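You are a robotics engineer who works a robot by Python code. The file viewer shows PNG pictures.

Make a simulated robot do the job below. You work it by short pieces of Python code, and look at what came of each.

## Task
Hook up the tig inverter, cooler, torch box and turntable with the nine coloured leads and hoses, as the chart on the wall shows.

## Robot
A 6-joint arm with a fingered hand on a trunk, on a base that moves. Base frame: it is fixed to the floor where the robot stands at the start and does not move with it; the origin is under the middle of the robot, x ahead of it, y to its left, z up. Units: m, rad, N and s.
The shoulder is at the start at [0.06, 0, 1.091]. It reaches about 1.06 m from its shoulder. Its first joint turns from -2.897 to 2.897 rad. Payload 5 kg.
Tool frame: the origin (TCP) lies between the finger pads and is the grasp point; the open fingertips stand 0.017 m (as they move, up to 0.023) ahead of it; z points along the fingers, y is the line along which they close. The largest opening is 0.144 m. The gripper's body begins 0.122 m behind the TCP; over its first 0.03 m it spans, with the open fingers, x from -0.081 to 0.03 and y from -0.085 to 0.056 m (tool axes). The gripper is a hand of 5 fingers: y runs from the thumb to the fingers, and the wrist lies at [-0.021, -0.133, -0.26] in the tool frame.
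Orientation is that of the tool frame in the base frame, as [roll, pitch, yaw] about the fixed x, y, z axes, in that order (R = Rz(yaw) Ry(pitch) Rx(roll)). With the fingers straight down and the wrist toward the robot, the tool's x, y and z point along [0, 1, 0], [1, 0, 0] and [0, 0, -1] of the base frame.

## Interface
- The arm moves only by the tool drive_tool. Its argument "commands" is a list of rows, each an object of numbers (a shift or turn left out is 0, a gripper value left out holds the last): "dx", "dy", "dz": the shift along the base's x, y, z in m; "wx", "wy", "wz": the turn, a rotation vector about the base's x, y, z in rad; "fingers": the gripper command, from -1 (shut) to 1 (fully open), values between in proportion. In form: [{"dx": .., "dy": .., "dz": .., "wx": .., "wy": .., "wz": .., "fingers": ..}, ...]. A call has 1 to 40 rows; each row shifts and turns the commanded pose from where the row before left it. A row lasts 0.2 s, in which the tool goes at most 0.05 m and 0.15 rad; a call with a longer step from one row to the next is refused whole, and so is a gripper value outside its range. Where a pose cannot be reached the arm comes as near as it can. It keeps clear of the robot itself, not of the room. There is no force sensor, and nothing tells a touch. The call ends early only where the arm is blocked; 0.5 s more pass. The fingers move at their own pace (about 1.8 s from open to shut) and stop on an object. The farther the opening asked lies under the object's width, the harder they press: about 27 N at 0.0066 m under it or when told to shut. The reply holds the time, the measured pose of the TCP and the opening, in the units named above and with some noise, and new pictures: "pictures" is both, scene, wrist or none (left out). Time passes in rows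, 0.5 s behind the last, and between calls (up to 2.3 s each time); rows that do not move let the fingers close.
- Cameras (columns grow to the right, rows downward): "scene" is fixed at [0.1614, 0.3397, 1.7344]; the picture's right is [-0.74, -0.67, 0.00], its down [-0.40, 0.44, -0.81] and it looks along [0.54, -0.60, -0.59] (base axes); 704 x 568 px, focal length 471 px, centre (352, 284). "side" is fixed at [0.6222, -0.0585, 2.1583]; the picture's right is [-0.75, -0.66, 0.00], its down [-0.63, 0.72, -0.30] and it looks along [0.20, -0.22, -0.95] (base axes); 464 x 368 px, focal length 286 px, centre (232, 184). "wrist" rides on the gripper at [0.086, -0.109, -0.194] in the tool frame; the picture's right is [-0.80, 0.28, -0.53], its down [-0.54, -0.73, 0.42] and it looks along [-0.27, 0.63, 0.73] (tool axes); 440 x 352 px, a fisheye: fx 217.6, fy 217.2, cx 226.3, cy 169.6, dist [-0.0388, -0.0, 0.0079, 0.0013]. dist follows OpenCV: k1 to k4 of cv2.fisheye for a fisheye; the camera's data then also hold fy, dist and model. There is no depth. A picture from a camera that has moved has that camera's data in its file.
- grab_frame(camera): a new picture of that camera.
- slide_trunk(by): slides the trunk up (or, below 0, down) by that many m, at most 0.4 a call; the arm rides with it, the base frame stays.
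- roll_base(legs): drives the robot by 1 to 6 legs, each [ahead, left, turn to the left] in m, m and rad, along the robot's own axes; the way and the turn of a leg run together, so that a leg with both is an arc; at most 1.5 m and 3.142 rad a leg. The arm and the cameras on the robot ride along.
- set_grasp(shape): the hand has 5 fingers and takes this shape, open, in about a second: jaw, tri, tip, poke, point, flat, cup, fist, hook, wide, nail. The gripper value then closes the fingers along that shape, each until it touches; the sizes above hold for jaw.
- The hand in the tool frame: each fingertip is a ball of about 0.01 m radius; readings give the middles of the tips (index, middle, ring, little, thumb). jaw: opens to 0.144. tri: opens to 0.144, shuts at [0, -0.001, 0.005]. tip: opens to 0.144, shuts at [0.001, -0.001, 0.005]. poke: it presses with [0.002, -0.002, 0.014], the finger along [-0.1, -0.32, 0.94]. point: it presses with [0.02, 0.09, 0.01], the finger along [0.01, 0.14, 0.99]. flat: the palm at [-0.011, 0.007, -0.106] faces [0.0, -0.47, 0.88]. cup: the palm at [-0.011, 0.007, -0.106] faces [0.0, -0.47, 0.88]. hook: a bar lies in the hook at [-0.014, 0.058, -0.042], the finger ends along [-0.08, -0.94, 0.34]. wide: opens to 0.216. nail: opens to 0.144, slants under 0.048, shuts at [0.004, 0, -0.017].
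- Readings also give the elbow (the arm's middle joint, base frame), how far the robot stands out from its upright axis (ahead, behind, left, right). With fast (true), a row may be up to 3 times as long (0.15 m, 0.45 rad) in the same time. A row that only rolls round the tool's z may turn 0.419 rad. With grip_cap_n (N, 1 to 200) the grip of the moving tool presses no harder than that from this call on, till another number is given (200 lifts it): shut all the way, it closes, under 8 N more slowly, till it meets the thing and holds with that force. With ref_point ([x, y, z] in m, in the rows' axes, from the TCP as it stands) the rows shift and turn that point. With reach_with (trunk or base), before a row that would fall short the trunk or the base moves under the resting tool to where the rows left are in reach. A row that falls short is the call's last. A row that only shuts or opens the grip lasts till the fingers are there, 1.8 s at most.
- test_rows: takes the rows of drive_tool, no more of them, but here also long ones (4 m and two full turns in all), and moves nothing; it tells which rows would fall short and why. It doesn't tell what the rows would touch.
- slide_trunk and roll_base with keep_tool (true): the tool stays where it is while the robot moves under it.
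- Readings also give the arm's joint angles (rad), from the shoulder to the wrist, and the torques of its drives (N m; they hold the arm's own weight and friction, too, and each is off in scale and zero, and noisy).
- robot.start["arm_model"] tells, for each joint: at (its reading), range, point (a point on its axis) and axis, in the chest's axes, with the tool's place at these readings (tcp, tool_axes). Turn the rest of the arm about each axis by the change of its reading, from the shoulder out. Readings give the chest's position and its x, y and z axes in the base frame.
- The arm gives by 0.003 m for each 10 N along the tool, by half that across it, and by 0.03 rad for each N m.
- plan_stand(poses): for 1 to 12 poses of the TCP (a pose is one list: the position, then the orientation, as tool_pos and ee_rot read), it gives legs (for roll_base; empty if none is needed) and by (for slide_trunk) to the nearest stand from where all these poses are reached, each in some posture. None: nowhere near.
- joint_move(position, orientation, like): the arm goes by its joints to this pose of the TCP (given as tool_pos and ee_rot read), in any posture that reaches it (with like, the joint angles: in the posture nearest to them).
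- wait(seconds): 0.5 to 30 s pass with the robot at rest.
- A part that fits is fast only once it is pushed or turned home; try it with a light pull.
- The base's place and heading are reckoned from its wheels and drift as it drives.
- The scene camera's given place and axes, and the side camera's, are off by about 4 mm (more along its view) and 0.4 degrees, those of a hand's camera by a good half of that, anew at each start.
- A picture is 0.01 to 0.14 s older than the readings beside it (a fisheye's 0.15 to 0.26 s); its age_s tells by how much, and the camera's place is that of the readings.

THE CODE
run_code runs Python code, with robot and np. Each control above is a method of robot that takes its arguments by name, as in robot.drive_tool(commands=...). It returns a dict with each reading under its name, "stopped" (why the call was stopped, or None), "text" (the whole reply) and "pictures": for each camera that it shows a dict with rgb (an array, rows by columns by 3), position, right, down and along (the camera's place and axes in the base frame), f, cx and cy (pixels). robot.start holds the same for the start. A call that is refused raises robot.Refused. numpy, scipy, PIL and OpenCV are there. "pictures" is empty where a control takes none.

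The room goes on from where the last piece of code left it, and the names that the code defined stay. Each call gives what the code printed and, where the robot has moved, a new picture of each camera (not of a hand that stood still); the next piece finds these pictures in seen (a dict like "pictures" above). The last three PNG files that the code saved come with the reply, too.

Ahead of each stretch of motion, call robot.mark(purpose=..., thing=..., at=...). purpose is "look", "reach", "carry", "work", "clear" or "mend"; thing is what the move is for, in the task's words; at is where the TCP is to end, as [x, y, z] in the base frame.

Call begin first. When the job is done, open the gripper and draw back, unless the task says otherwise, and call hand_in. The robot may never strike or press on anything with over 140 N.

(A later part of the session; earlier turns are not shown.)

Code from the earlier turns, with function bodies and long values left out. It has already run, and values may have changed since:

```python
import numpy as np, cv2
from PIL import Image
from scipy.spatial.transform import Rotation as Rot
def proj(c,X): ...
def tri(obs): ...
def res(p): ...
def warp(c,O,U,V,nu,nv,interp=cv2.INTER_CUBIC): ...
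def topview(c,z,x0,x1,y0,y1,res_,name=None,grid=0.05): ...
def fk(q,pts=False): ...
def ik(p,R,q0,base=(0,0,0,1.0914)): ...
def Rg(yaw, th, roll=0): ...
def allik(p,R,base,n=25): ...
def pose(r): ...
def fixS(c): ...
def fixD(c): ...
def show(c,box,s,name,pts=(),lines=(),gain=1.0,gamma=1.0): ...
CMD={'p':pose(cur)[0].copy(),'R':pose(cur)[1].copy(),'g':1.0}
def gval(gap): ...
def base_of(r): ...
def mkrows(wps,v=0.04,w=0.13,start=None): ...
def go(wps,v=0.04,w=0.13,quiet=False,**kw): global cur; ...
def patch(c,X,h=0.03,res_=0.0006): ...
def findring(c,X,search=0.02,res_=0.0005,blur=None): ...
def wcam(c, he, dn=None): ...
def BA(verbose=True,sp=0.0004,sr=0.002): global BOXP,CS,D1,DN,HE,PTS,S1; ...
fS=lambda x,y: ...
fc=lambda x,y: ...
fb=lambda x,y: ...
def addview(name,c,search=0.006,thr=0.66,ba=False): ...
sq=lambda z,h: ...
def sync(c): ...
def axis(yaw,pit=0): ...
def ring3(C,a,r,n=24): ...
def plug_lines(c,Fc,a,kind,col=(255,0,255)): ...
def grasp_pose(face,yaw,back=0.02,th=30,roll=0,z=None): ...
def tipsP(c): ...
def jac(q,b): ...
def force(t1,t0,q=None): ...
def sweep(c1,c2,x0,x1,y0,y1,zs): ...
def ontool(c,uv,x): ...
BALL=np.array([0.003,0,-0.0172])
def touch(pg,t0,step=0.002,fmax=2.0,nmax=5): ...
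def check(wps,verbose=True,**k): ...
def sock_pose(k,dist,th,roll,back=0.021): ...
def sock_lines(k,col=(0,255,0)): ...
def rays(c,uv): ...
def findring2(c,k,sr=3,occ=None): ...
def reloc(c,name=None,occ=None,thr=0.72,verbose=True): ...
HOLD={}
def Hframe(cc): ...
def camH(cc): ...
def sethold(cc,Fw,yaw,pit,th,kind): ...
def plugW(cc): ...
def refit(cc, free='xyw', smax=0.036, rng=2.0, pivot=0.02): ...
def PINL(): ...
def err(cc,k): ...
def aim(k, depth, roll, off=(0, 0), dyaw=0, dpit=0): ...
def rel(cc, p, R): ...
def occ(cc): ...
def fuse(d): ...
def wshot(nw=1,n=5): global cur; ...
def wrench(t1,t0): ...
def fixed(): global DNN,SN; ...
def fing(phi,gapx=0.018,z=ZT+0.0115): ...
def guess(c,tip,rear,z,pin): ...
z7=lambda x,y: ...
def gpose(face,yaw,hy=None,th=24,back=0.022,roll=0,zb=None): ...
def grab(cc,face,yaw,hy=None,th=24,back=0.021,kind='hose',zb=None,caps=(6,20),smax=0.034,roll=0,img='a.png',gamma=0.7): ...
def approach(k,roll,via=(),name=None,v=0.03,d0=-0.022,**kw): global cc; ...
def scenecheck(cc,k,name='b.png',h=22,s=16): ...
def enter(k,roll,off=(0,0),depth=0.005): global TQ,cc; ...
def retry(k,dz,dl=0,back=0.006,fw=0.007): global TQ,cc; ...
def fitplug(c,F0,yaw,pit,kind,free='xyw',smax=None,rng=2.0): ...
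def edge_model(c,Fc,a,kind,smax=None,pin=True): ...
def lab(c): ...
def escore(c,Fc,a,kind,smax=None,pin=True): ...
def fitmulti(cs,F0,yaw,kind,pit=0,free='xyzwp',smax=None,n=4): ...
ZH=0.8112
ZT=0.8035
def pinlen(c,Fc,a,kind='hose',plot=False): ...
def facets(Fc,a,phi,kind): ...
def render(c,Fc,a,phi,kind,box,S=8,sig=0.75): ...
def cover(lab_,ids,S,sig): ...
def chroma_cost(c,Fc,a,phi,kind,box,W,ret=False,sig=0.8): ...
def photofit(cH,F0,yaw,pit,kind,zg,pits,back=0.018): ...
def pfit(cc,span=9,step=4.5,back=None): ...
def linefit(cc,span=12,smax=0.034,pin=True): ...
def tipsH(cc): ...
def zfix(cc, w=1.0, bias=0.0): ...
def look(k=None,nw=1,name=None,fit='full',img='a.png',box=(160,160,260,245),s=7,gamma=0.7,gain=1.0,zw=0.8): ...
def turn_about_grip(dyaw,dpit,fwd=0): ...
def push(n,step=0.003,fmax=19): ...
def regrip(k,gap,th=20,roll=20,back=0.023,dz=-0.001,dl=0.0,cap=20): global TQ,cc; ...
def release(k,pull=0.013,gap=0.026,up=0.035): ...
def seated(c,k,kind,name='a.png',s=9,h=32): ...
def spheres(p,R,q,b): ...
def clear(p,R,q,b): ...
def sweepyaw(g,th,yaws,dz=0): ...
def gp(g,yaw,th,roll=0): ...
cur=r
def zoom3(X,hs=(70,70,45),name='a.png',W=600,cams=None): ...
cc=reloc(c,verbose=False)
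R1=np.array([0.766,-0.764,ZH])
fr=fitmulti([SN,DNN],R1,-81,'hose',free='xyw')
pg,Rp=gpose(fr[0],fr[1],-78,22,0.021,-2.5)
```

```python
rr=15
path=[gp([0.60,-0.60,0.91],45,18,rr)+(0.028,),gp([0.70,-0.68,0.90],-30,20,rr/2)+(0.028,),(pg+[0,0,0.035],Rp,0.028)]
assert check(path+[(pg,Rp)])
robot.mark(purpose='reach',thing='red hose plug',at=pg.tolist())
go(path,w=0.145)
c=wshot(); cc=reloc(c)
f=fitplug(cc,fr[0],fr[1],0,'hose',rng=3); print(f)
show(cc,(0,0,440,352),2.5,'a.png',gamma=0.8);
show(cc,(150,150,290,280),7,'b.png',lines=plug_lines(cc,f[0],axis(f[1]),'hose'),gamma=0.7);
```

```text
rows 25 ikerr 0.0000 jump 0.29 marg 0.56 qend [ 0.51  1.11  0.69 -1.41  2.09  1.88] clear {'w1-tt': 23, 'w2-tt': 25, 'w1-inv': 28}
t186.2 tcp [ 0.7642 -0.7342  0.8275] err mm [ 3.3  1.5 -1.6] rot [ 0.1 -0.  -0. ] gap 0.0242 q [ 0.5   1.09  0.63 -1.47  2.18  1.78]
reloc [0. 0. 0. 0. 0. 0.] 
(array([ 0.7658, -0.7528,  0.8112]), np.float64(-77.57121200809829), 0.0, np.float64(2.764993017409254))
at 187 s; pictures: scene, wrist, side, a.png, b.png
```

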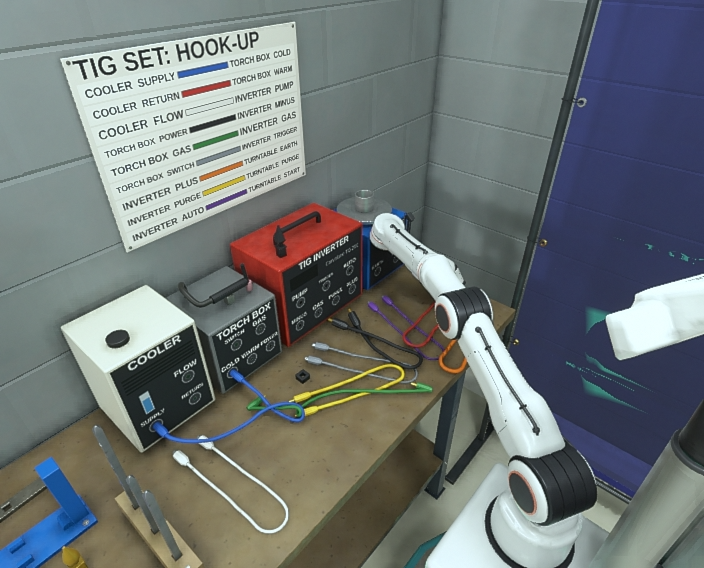

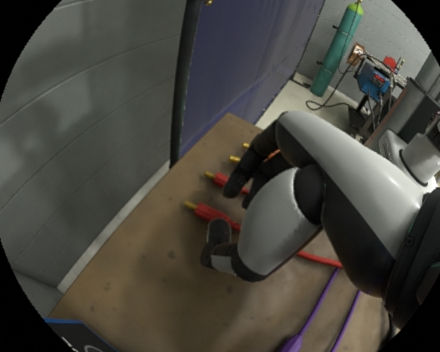

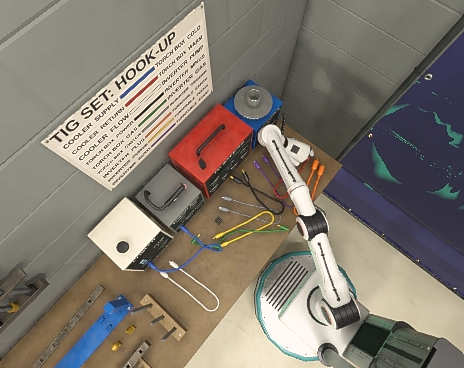

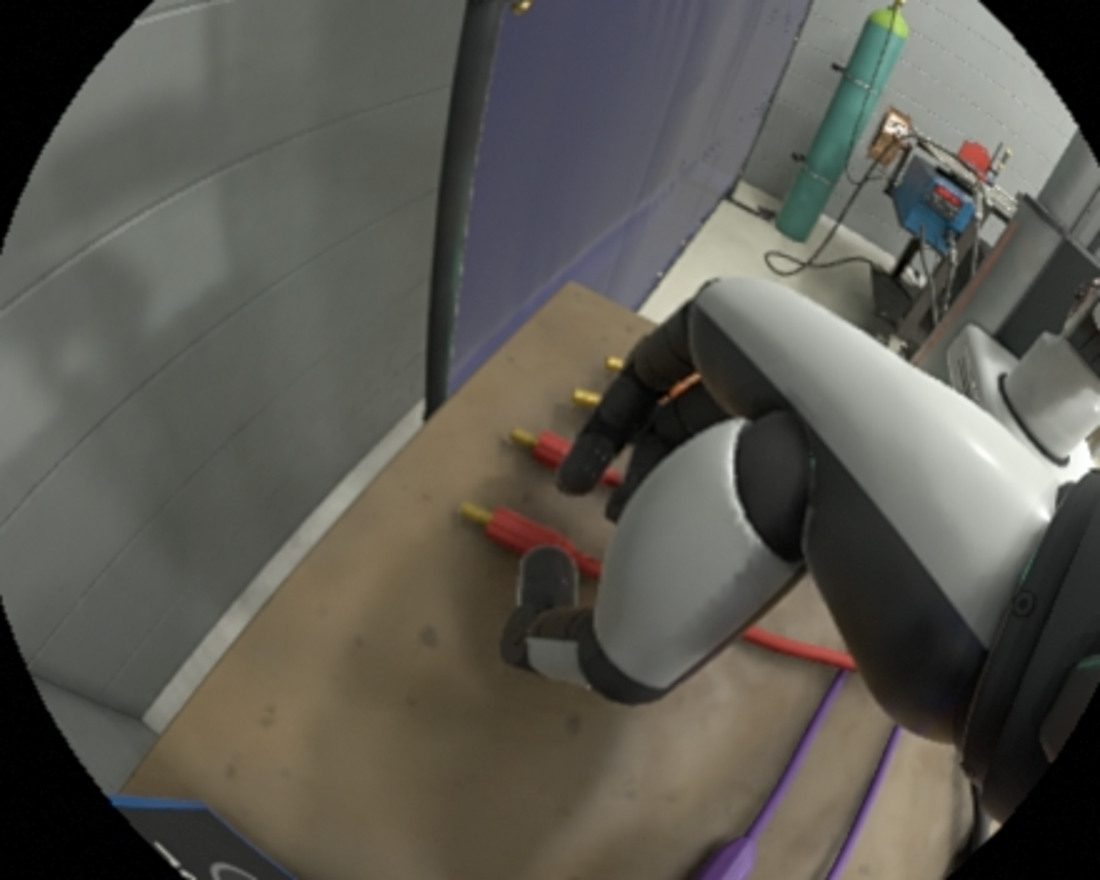

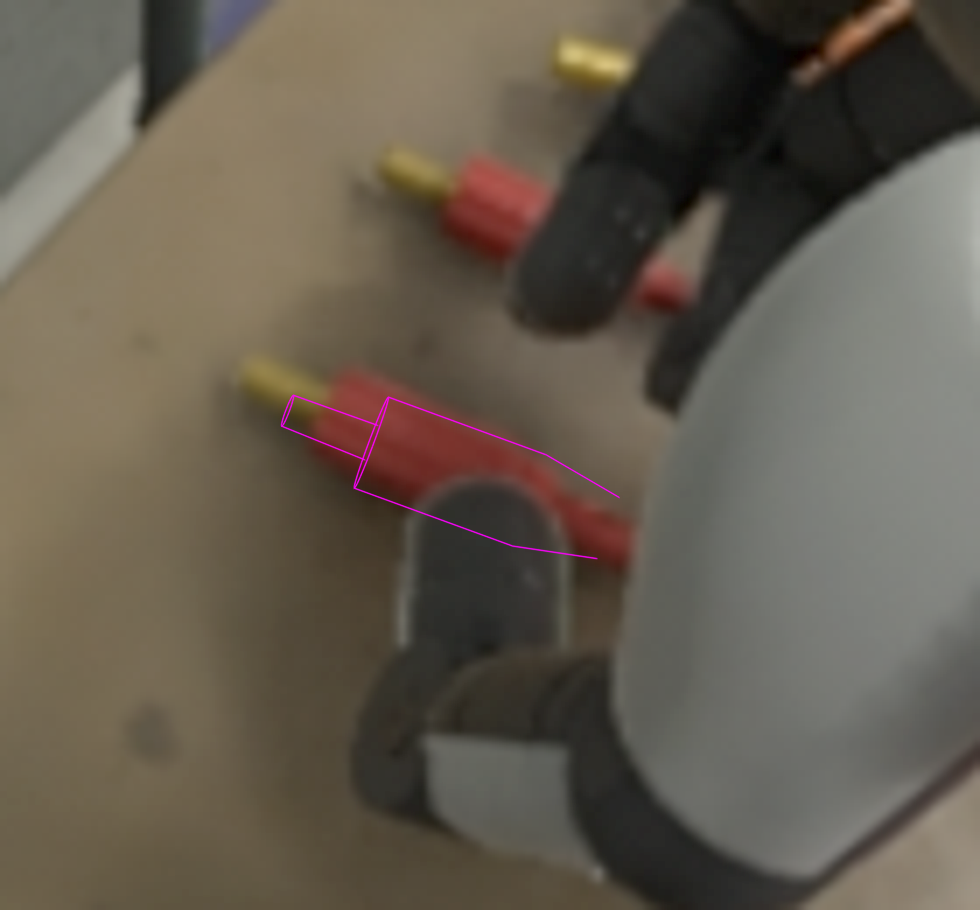

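```python
def px(u,v,x0=150,y0=150,s=7): return (x0+u/s,y0+v/s)
F0,w0=guess(cc,px(243,372),px(560,505),ZH,0.015); print(F0,w0)
f=fitplug(cc,F0,w0,0,'hose',rng=2); print(f)
show(cc,(150,150,290,280),7,'b.png',lines=plug_lines(cc,f[0],axis(f[1]),'hose'),gamma=0.7);
pg,Rp=gpose(f[0],f[1],-78,22,0.020,-2.5); print(check([rel(cc,pg,Rp)]),base_of(cur))
```

```text
[ 0.7648 -0.7629  0.8112] -80.26308335816343
(array([ 0.7641, -0.7625,  0.8112]), np.float64(-83.66186313072542), 0.0, np.float64(3.4927714058932793))
rows 1 ikerr 0.0000 jump 0.09 marg 0.62 qend [ 0.52  1.12  0.65 -1.42  2.09  1.86] clear {'w1-tt': 26, 'w2-tt': 28}
True (0.1646, -0.239, np.float64(0.009299731894912906), 0.9511)
at 187 s; pictures: b.png
```

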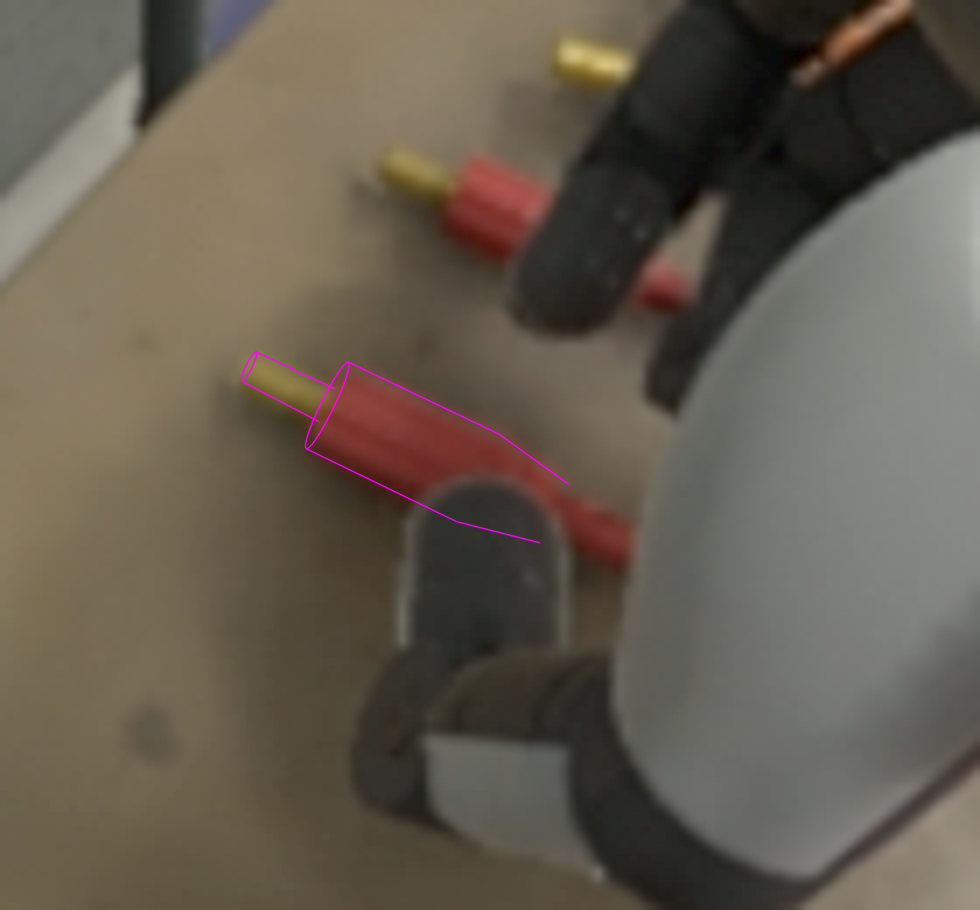

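```python
pg,Rp=gpose(f[0],f[1],-80,21,0.021,-2.5); assert check([rel(cc,pg,Rp)])
robot.mark(purpose='reach',thing='red hose plug',at=pg.tolist())
go([rel(cc,pg+[0,0,0.014],Rp)+(0.028,0.012)],quiet=True) if False else None
def grab(cc,face,yaw,hy=None,th=21,back=0.021,kind='hose',zb=None,cap=6,smax=0.034,roll=-2.5,img='a.png',gamma=0.7,gap=None):
    pg,Rp=gpose(face,yaw,hy,th,back,roll,zb); t0=cc['tq']; HOLD['back']=back
    path=[rel(cc,pg+[0,0,0.016],Rp)+(gap,0.012),rel(cc,pg,Rp)+(None,0.0055)]
    assert check(path,verbose=False),'check'
    go(path,quiet=True); tp,tR=pose(cur); print('down',force(cur['joint torques'],t0),'ball',tp+tR@BALL,'want',pg+Rp@BALL)
    go([(None,None,-1)],grip_cap_n=cap,quiet=True)
    c=wshot(); c1=reloc(c,verbose=False)
    hyaw=yaw if hy is None else hy; g=c1['tp']+c1['tR']@c['tips'][[0,4]].mean(0); g[2]=face[2]
    best=max([fitplug(c1,g+axis(w)*back,w,0,kind,smax=smax,rng=2.5) for w in {yaw,hyaw,(yaw+hyaw)/2}],key=lambda f:f[3])
    sethold(c1,best[0],best[1],0,th,kind); print('closed gap',c['gap'],'F',np.round(HOLD['F']*1e3,1),'yaw %.1f pit %.1f'%(HOLD['yaw'],HOLD['pit']),'score %.2f'%best[3],'tipsmid H',np.round(Rg(0,th)@c['tips'][[0,4]].mean(0)*1e3,1))
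    a=show(c1,(165,165,265,255),7,img,lines=plug_lines(c1,*plugW(c1),kind),gamma=gamma)
    return c1
cc=grab(cc,f[0],f[1],-80)
```

```text
rows 1 ikerr 0.0000 jump 0.09 marg 0.51 qend [ 0.53  1.18  0.54 -1.47  2.2   1.78] clear {'w1-tt': 21, 'w2-tt': 23}
down [ 5.1 -1.4  1.6] ball [ 0.7609 -0.7415  0.8129] want [ 0.7618 -0.7417  0.8112]
closed gap 0.0108 F [16.1  2.4 16.3] yaw -0.1 pit -0.2 score 3.69 tipsmid H [-1.8  3.  17.5]
at 190 s; pictures: scene, wrist, side, a.png
```

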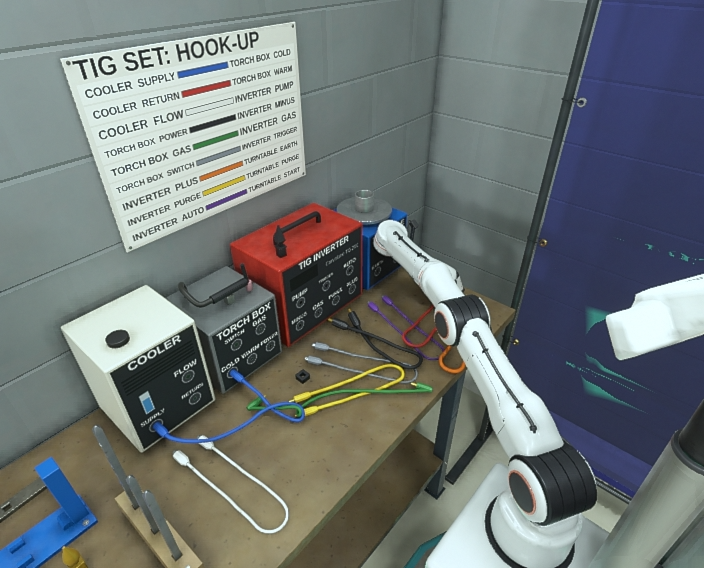

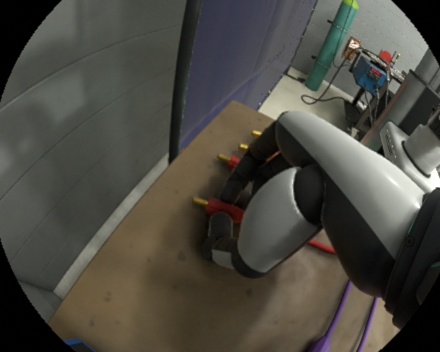

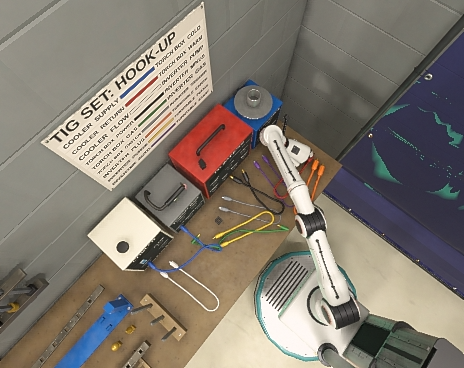

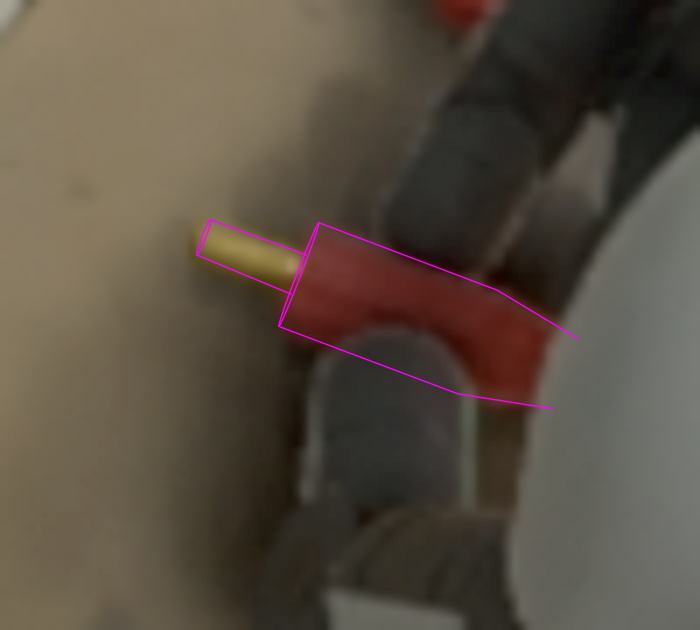

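```python
g0=CMD['p']+CMD['R']@BALL
def mk(L): return [gp(l[0],*l[1:4])+((-1,)+tuple(l[4:5])) for l in L]
for top,r in ((105,0),(105,20),(90,0),(90,20),(75,0),(75,20),(105,-20)):
    L1=[(g0+[-0.003,0.004,0.02],-78,21,0,0.012),([0.735,-0.70,0.93],-55,30,0),([0.70,-0.66,1.12],-25,0.6*top,r/2),([0.69,-0.66,1.33],-10,top,r),([0.68,-0.62,1.46],0,top,r),([0.68,-0.2,1.47],0,top,r),([0.75,0.01,1.45],0,top,r)]
    L2=[([0.76,0.012,1.385],0,top,r,0.025),([0.61,0.012,1.235],0,0.75*top,r),([0.585,-0.04,1.17],0,0.65*top,(r+20)/2),([0.62,-0.085,1.11],0,0.5*top,20),([0.80,-0.115,0.93],0,28,20),([0.87,-0.124,0.868],1,21,20)]
    print(top,r,check(mk(L1)),check(mk(L1+L2)))
```

```text
rows 39 ikerr 0.0598 jump 1.69 marg 0.00 qend [-0.9   0.11  1.4   1.97 -1.89  0.71] clear {}
rows 64 ikerr 0.0598 jump 1.69 marg 0.00 qend [-0.31  0.37  1.7   2.86 -1.06 -0.49] clear {}
105 0 False False
rows 39 ikerr 0.0264 jump 0.70 marg 0.00 qend [-0.93  0.2   1.16 -2.23  1.99  2.71] clear {}
rows 64 ikerr 0.0264 jump 0.70 marg 0.00 qend [-0.29  0.4   1.63 -0.78  1.13  1.96] clear {}
105 20 False False
rows 39 ikerr 0.0442 jump 1.64 marg 0.00 qend [-0.92  0.12  1.22 -2.19  1.92  2.3 ] clear {}
rows 64 ikerr 0.0442 jump 1.64 marg 0.00 qend [-0.29  0.4   1.63 -0.78  1.13  1.96] clear {}
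90 0 False False
rows 39 ikerr 0.0000 jump 0.25 marg 0.53 qend [-0.92  0.19  1.02 -2.02  1.99  2.41] clear {}
rows 64 ikerr 0.0000 jump 0.25 marg 0.38 qend [-0.29  0.4   1.63 -0.78  1.13  1.96] clear {}
90 20 True True
rows 38 ikerr 0.0000 jump 0.26 marg 0.61 qend [-0.92  0.22  0.93 -2.08  2.06  1.88] clear {}
rows 63 ikerr 0.0000 jump 0.26 marg 0.50 qend [-0.29  0.4   1.63 -0.78  1.13  1.96] clear {}
75 0 True True
rows 38 ikerr 0.0000 jump 0.25 marg 0.61 qend [-0.89  0.27  0.74 -1.89  2.11  2.01] clear {}
rows 63 ikerr 0.0000 jump 0.25 marg 0.57 qend [-0.29  0.4   1.63 -0.78  1.13  1.96] clear {}
75 20 True True
rows 41 ikerr 0.1063 jump 1.76 marg 0.00 qend [-0.85  0.01  1.61  1.69 -1.76  0.51] clear {}
rows 68 ikerr 0.1063 jump 1.76 marg 0.00 qend [-0.31  0.37  1.7   2.86 -1.06 -0.49] clear {}
105 -20 False False
at 190 s; pictures: none, as the robot has not moved
```

```python
top,r=88,20
L1=[(g0+[-0.003,0.004,0.02],-78,21,0,0.012),([0.735,-0.70,0.93],-55,30,0),([0.70,-0.66,1.12],-25,0.6*top,r/2),([0.69,-0.68,1.33],-10,top,r),([0.68,-0.64,1.46],0,top,r,0.03)]
assert check(mk(L1))
robot.mark(purpose='carry',thing='red hose plug',at=aim('WARM',0.015,20)[0].tolist())
go(mk(L1),grip_cap_n=12)
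cc=look(None,fit='line',img='b.png'); print(HOLD)
```

```text
rows 23 ikerr 0.0000 jump 0.25 marg 0.61 qend [ 0.92 -0.18  1.38  0.28  0.78  1.17] clear {}
t195.6 tcp [ 0.6968 -0.6357  1.4543] err mm [-0.3  3.1 -2.3] rot [ 0.1 -0.1  0. ] gap 0.0061 q [ 0.91 -0.19  1.4   0.28  0.77  1.18]
rings 2 corr [0.2 0.1 0.1] gap 0.0062 line 4.81
{'th': 21, 'kind': 'hose', 'F': array([0.0175, 0.0034, 0.0163]), 'yaw': np.float64(-4.485873879366306), 'pit': np.float64(-0.16883960140494472), 'back': 0.021}
at 197 s; pictures: scene, wrist, side, b.png
```

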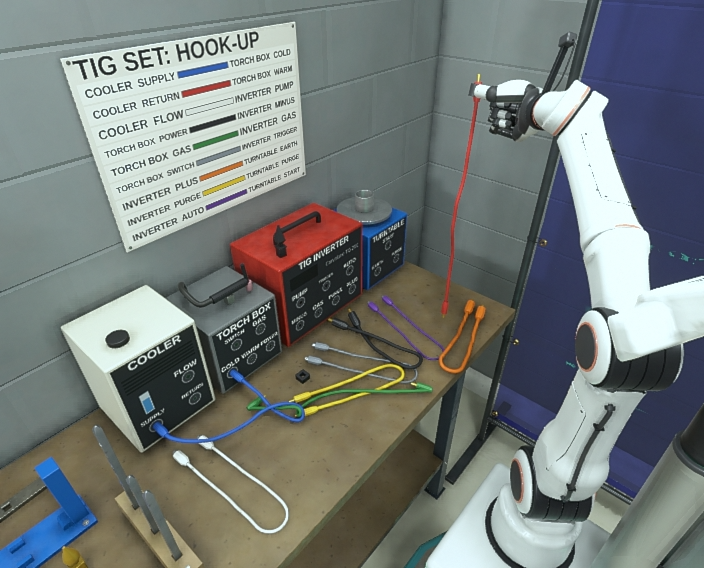

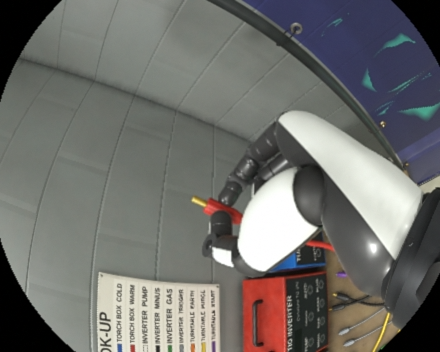

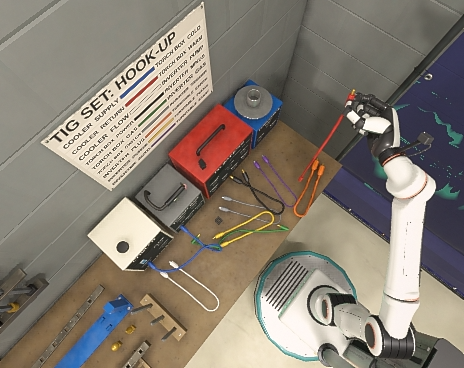

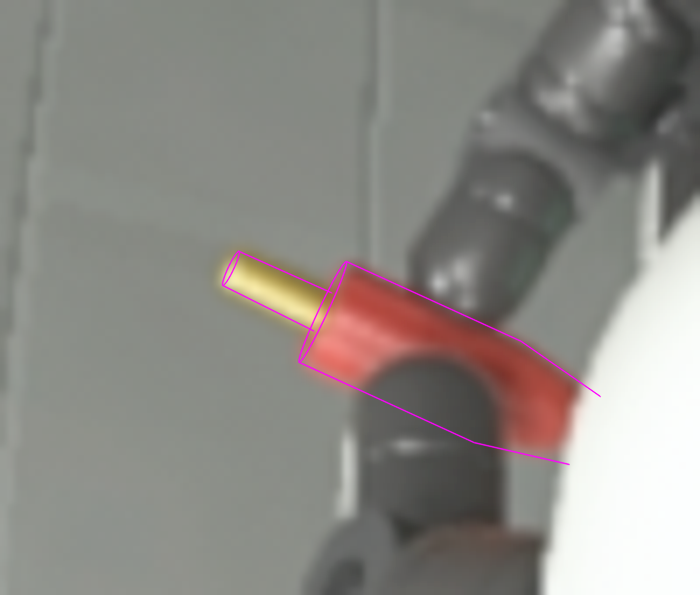

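```python
fixed()
ims=[show(SN,(420,270,470,330),10,None),show(DNN,(285,150,325,198),12.5,None),show(SN,(455,65,515,125),10,None)]
Image.fromarray(np.hstack([i[:600] for i in ims])).save('a.png')
print(tri([(SN,(444,318)),(DNN,(301,181))]))
pfit(cc); zfix(cc,0.8); print(HOLD)
show(cc,(165,165,265,255),7,'b.png',lines=plug_lines(cc,*plugW(cc),'hose'),pts=tipsP(cc),gamma=0.9);
```

```text
(array([ 0.663 , -0.5925,  0.8585]), [array([ 1.3, -0.2]), array([-0.8,  0.1])])
pfit {-9: 14.06, -5: 13.63, 0: 13.39, 4: 13.3, 9: 13.37} -> pit 4.6 yaw -1.9 grip [-3.5  5.4 16.4]
zfix dz -3.8 tips mid [-1.9  2.8 17.4] sep 29.0 grip [-1.9  3.3 12.7] back 19.2
{'th': 21, 'kind': 'hose', 'F': array([0.0172, 0.0027, 0.0143]), 'yaw': np.float64(-1.8986279722411634), 'pit': 4.638473019415766, 'back': np.float64(0.01920540568522094)}
at 202 s; pictures: a.png, b.png
```

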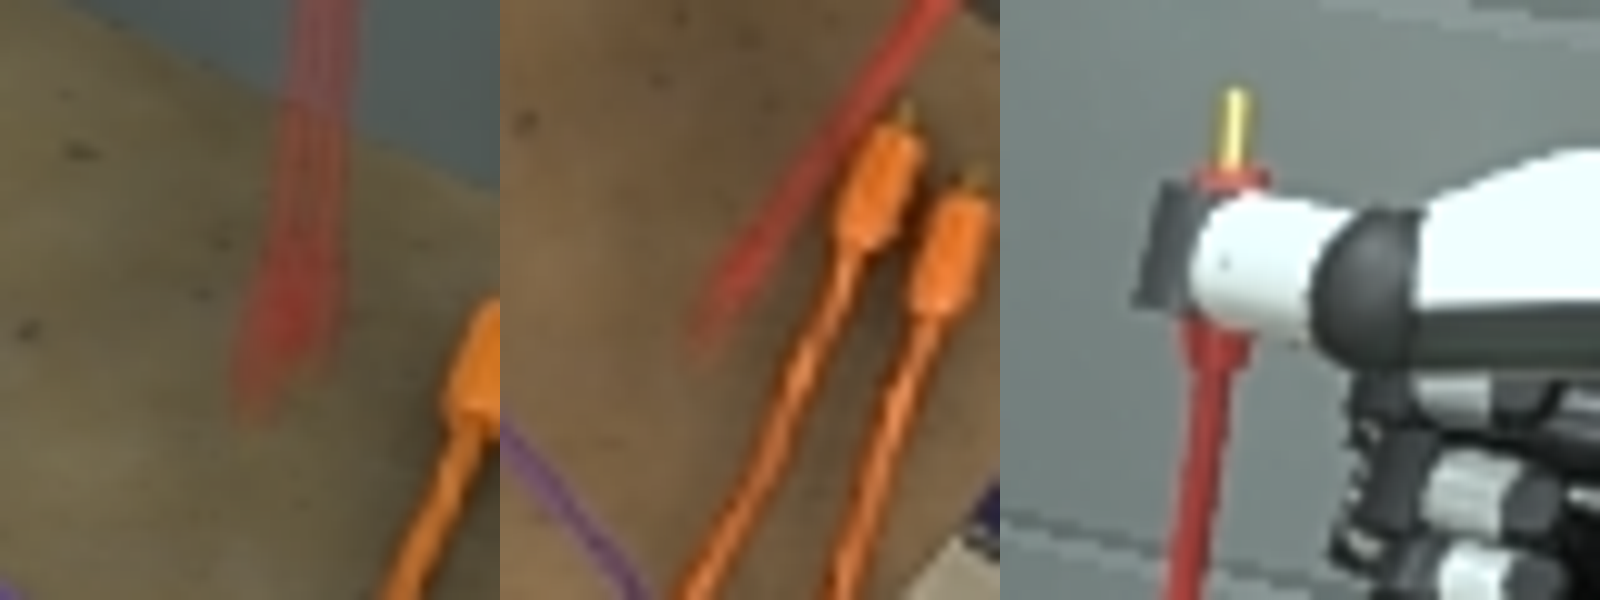

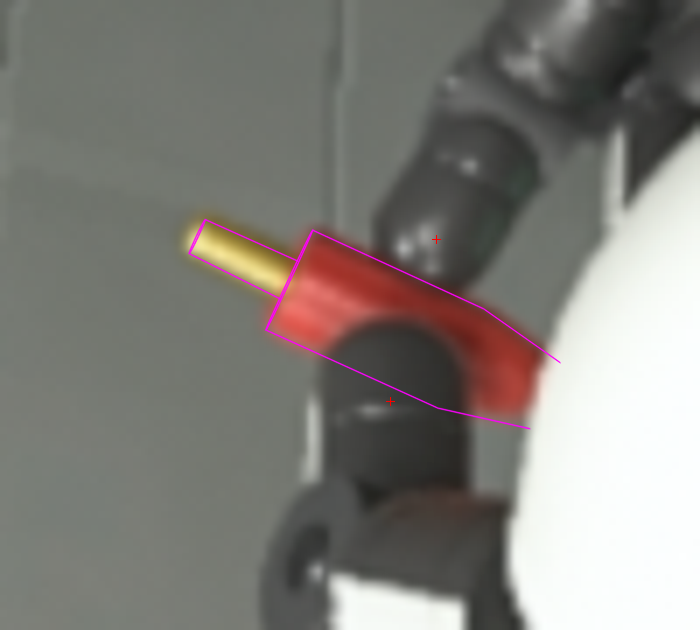

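```python
from scipy.spatial.transform import Slerp
def flow(wps,v=0.045,w=0.14,up=2,down=2,sm=0.03):
    """smooth path through wps (p,R,gap): corners rounded, speed ramped over up/down rows; one row per returned waypoint"""
    P=[CMD['p']];Rs=[CMD['R']];G=[None];S=[0.]
    for wp in wps:
        p=P[-1] if wp[0] is None else np.array(wp[0],float); R=Rs[-1] if wp[1] is None else wp[1]
        vv=wp[3] if len(wp)>3 else v
        S.append(S[-1]+max(np.linalg.norm(p-P[-1])/vv,Rot.from_matrix(R@Rs[-1].T).magnitude()/w,1e-3)); P.append(p); Rs.append(R); G.append(wp[2] if len(wp)>2 else None)
    P=np.array(P);S=np.array(S); sl=Slerp(S,Rot.from_matrix(np.array(Rs))); T=S[-1]
    n=int(np.ceil(T+(up+down)/2)); t=np.arange(n)+0.5
    sp=np.minimum(1,np.minimum(t/max(up,1e-6),(n-t)/max(down,1e-6))); s=np.cumsum(sp); s*=T/s[-1]; s[-1]=T
    out=[]
    for si in s:
        h=min(sm/v,si,T-si); ss=np.clip(si+np.linspace(-h,h,7),0,T)
        p=np.array([np.interp(ss,S,P[:,j]).mean() for j in range(3)]); R=sl(ss).mean().as_matrix()
        g=[x for x in G[:np.searchsorted(S,si-1e-9)+1] if x is not None]
        out.append((p,R,g[-1] if g else None,0.0495))
    return out
def run(wps,quiet=False,cap=None,**k):
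    fl=flow(wps,**k)
    if not check(fl,w=0.149,verbose=not quiet): raise RuntimeError('check')
    return go(fl,w=0.149,quiet=quiet,**({} if cap is None else dict(grip_cap_n=cap)))
L=[([0.685,-0.12,1.475],0,top,r),([0.745,-0.005,1.46],0,top,r),([0.755,0.0,1.42],0,top,r)]
run(mk(L),up=7,down=7)
for i in range(3):
    a=robot.grab_frame(camera='scene')['pictures']['scene']; b_=robot.grab_frame(camera='side')['pictures']['side']
Image.fromarray(a['rgb']).resize((1408,1136)).save('a.png')
```

```text
rows 23 ikerr 0.0000 jump 0.26 marg 0.51 qend [-0.9   0.13  1.15 -1.96  1.93  2.49] clear {}
t210.3 tcp [0.7734 0.0008 1.415 ] err mm [ 1.3 -0.4 -1.6] rot [ 0. -0.  0.] gap 0.0043 q [-0.9   0.12  1.17 -1.95  1.92  2.5 ]
at 212 s; pictures: scene, wrist, side, a.png
```

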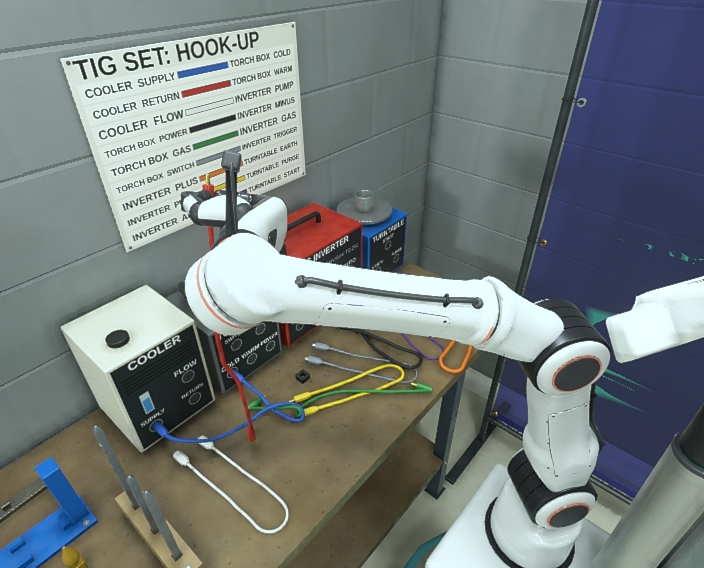

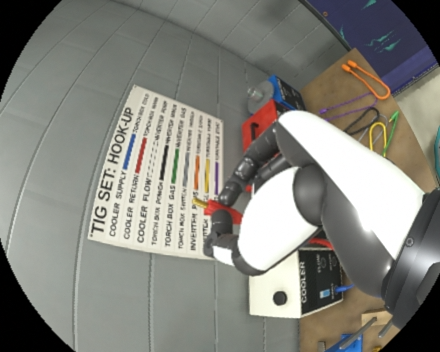

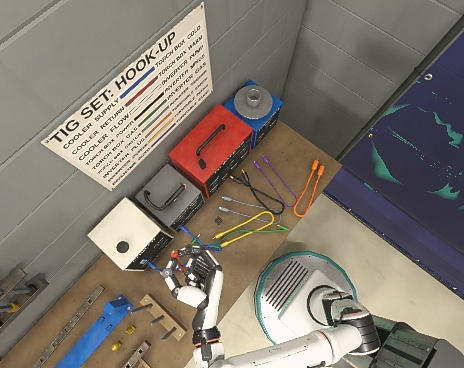

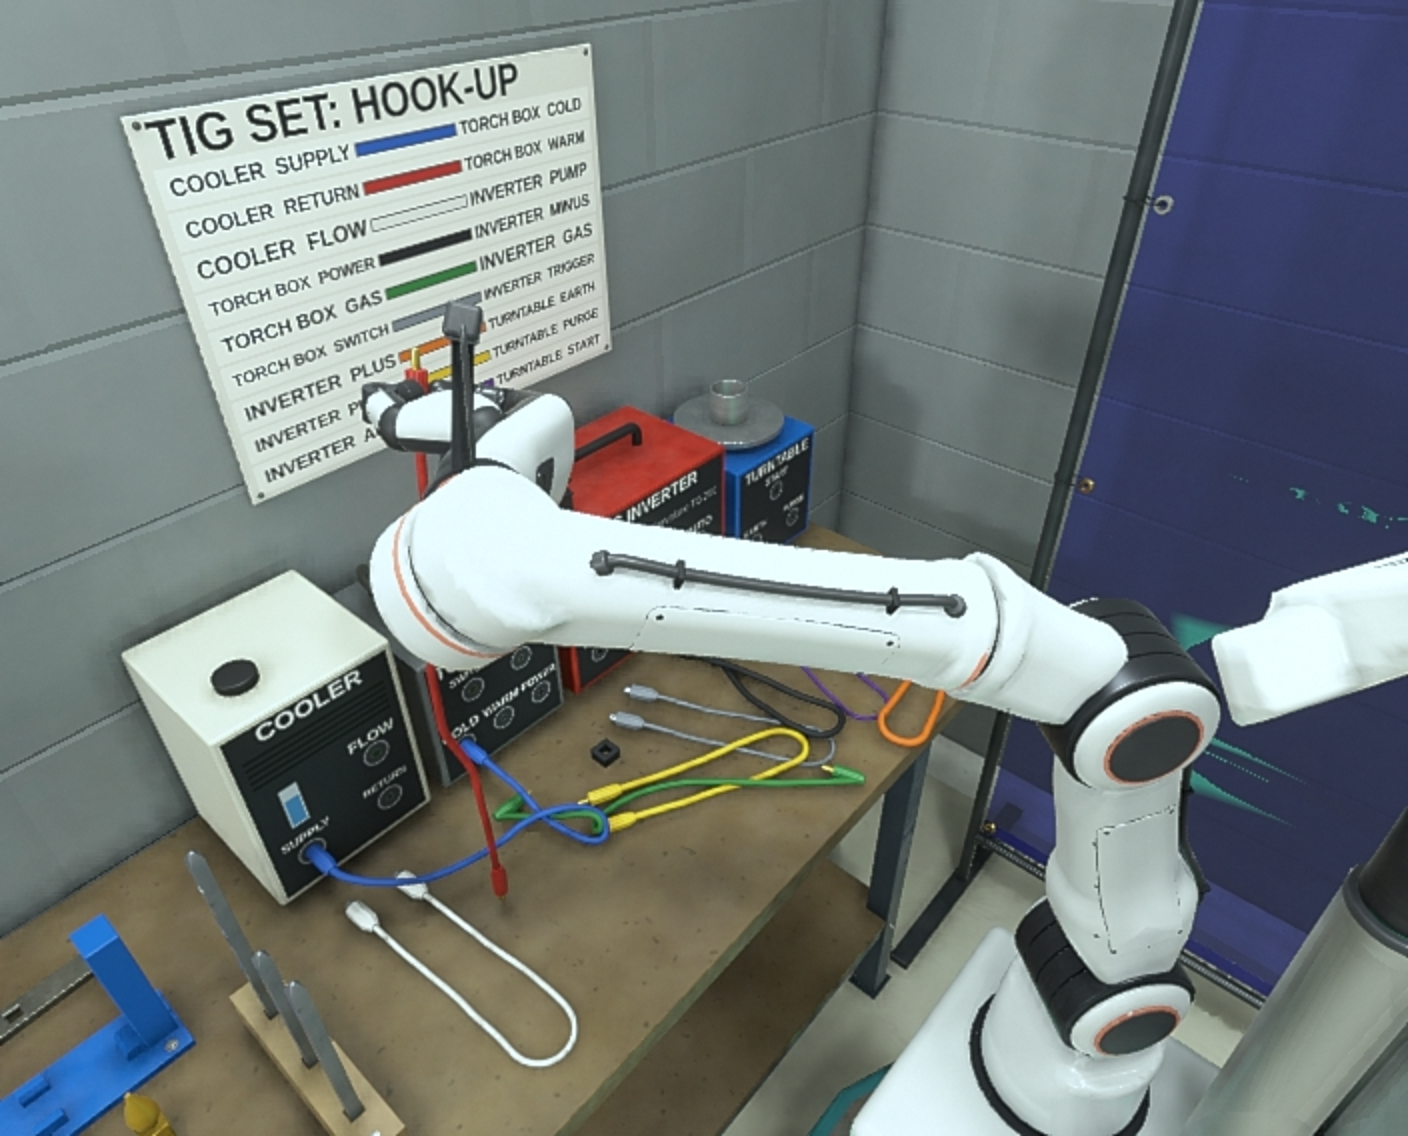

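```python
L2=[([0.745,0.0,1.385],0,top,r,0.03),([0.62,0.005,1.25],0,0.75*top,r),([0.59,-0.04,1.18],0,0.65*top,20),([0.625,-0.085,1.11],0,0.5*top,20),([0.79,-0.115,0.95],0,26,20),([0.865,-0.124,0.875],1,17,20)]
run(mk(L2),cap=6,up=1,down=2)
cc=look('WARM',img='b.png'); fixed()
topview(DNN,ZT+0.005,0.5,1.0,-0.5,0.3,0.0008,'c.png');
```

```text
rows 19 ikerr 0.0000 jump 0.15 marg 0.42 qend [-0.27  0.41  1.57 -0.76  1.23  1.83] clear {}
t218.3 tcp [ 0.8663 -0.1166  0.8561] err mm [-0.8  1.4 -2.6] rot [ 0.1  0.1 -0.2] gap 0.0053 q [-0.28  0.41  1.58 -0.76  1.23  1.84]
rings 6 corr [ 0.5  0.8 -0.3] gap 0.0053 line 4.23
pfit {-4: 14.03, 0: 13.95, 5: 13.81, 9: 13.77, 14: 13.79} -> pit 10.0 yaw 0.6 grip [-3.4  6.  12.7]
zfix dz -6.5 tips mid [-2.2  1.8 17.2] sep 27.8 grip [-1.9  2.7  6.5] back 17.3
WARM tip depth -43.1 left 9.0 up 4.2 mm | yaw -1.7 pit 5.7 | face gap 58.0
at 219 s; pictures: scene, wrist, side, b.png, c.png
```

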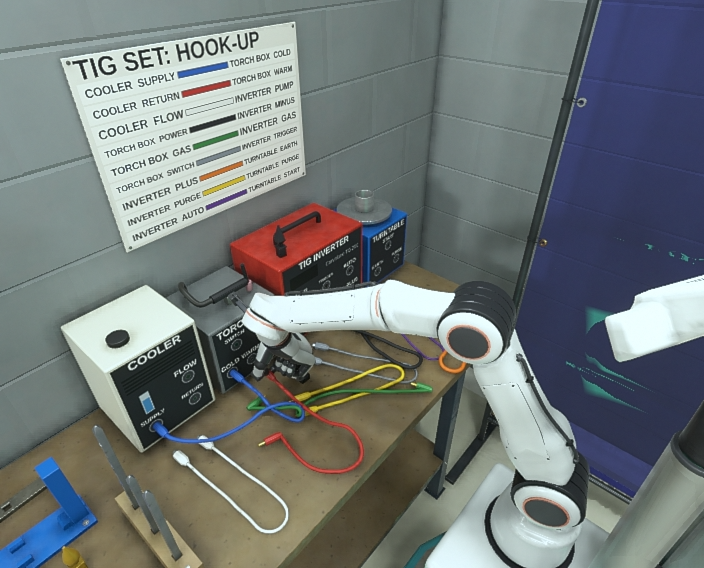

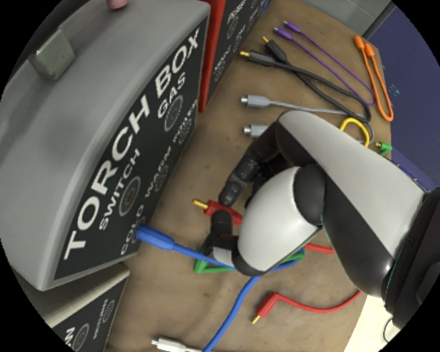

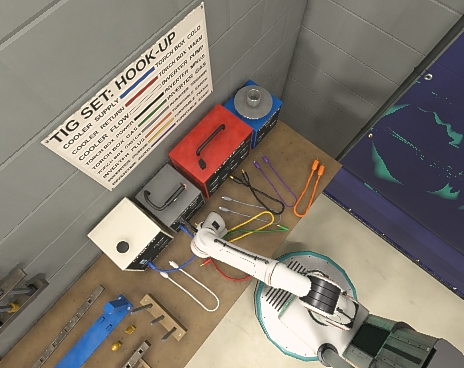

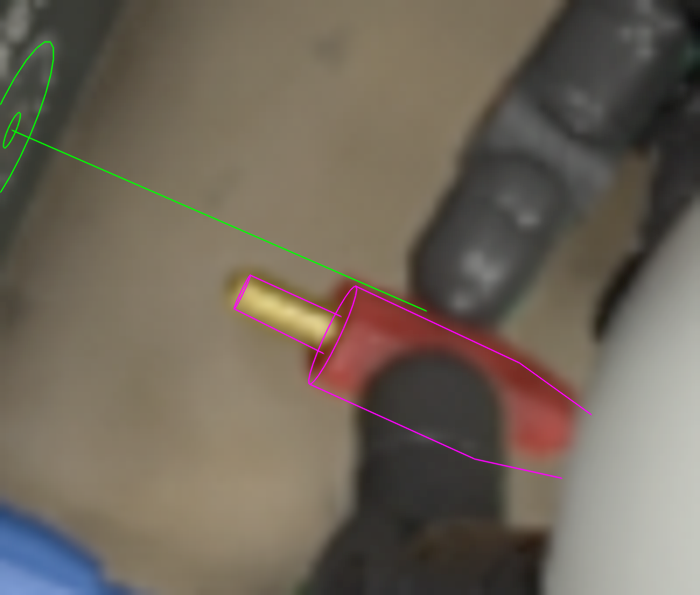

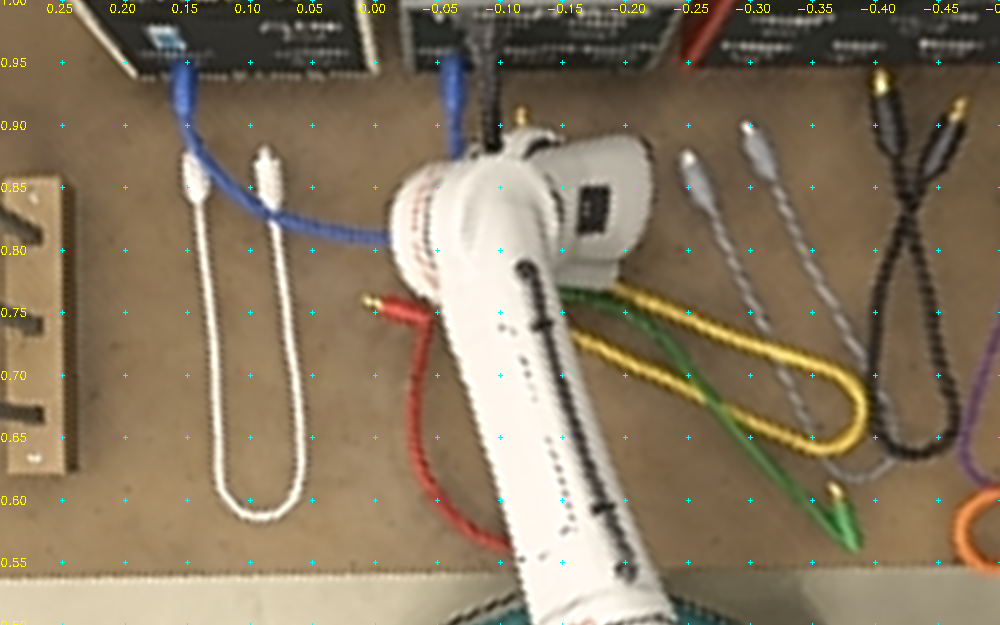

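```python
def views(cc,name='a.png',hs=(26,14,9),W=560,k=None,both=True):
    Fw,Aw=plugW(cc); rows=[]
    for ov in ((True,False) if both else (True,)):
        ims=[]
        for cam,h in zip((cc,SN,DNN),hs):
            u=proj(cam,Fw-0.003*Aw); ims.append(show(cam,(u[0]-h,u[1]-h,u[0]+h,u[1]+h),W/(2*h)+0.1,None,lines=(plug_lines(cam,Fw,Aw,HOLD['kind'])+(sock_lines(k) if k else [])) if ov else [],gamma=0.75)[:W,:W])
        rows.append(np.hstack(ims))
    Image.fromarray(np.vstack(rows)).save(name)
views(cc); print(plugW(cc))
```

```text
(array([ 0.8825, -0.1153,  0.8645]), array([ 0.995 , -0.0125,  0.0993]))
at 219 s; pictures: a.png
```

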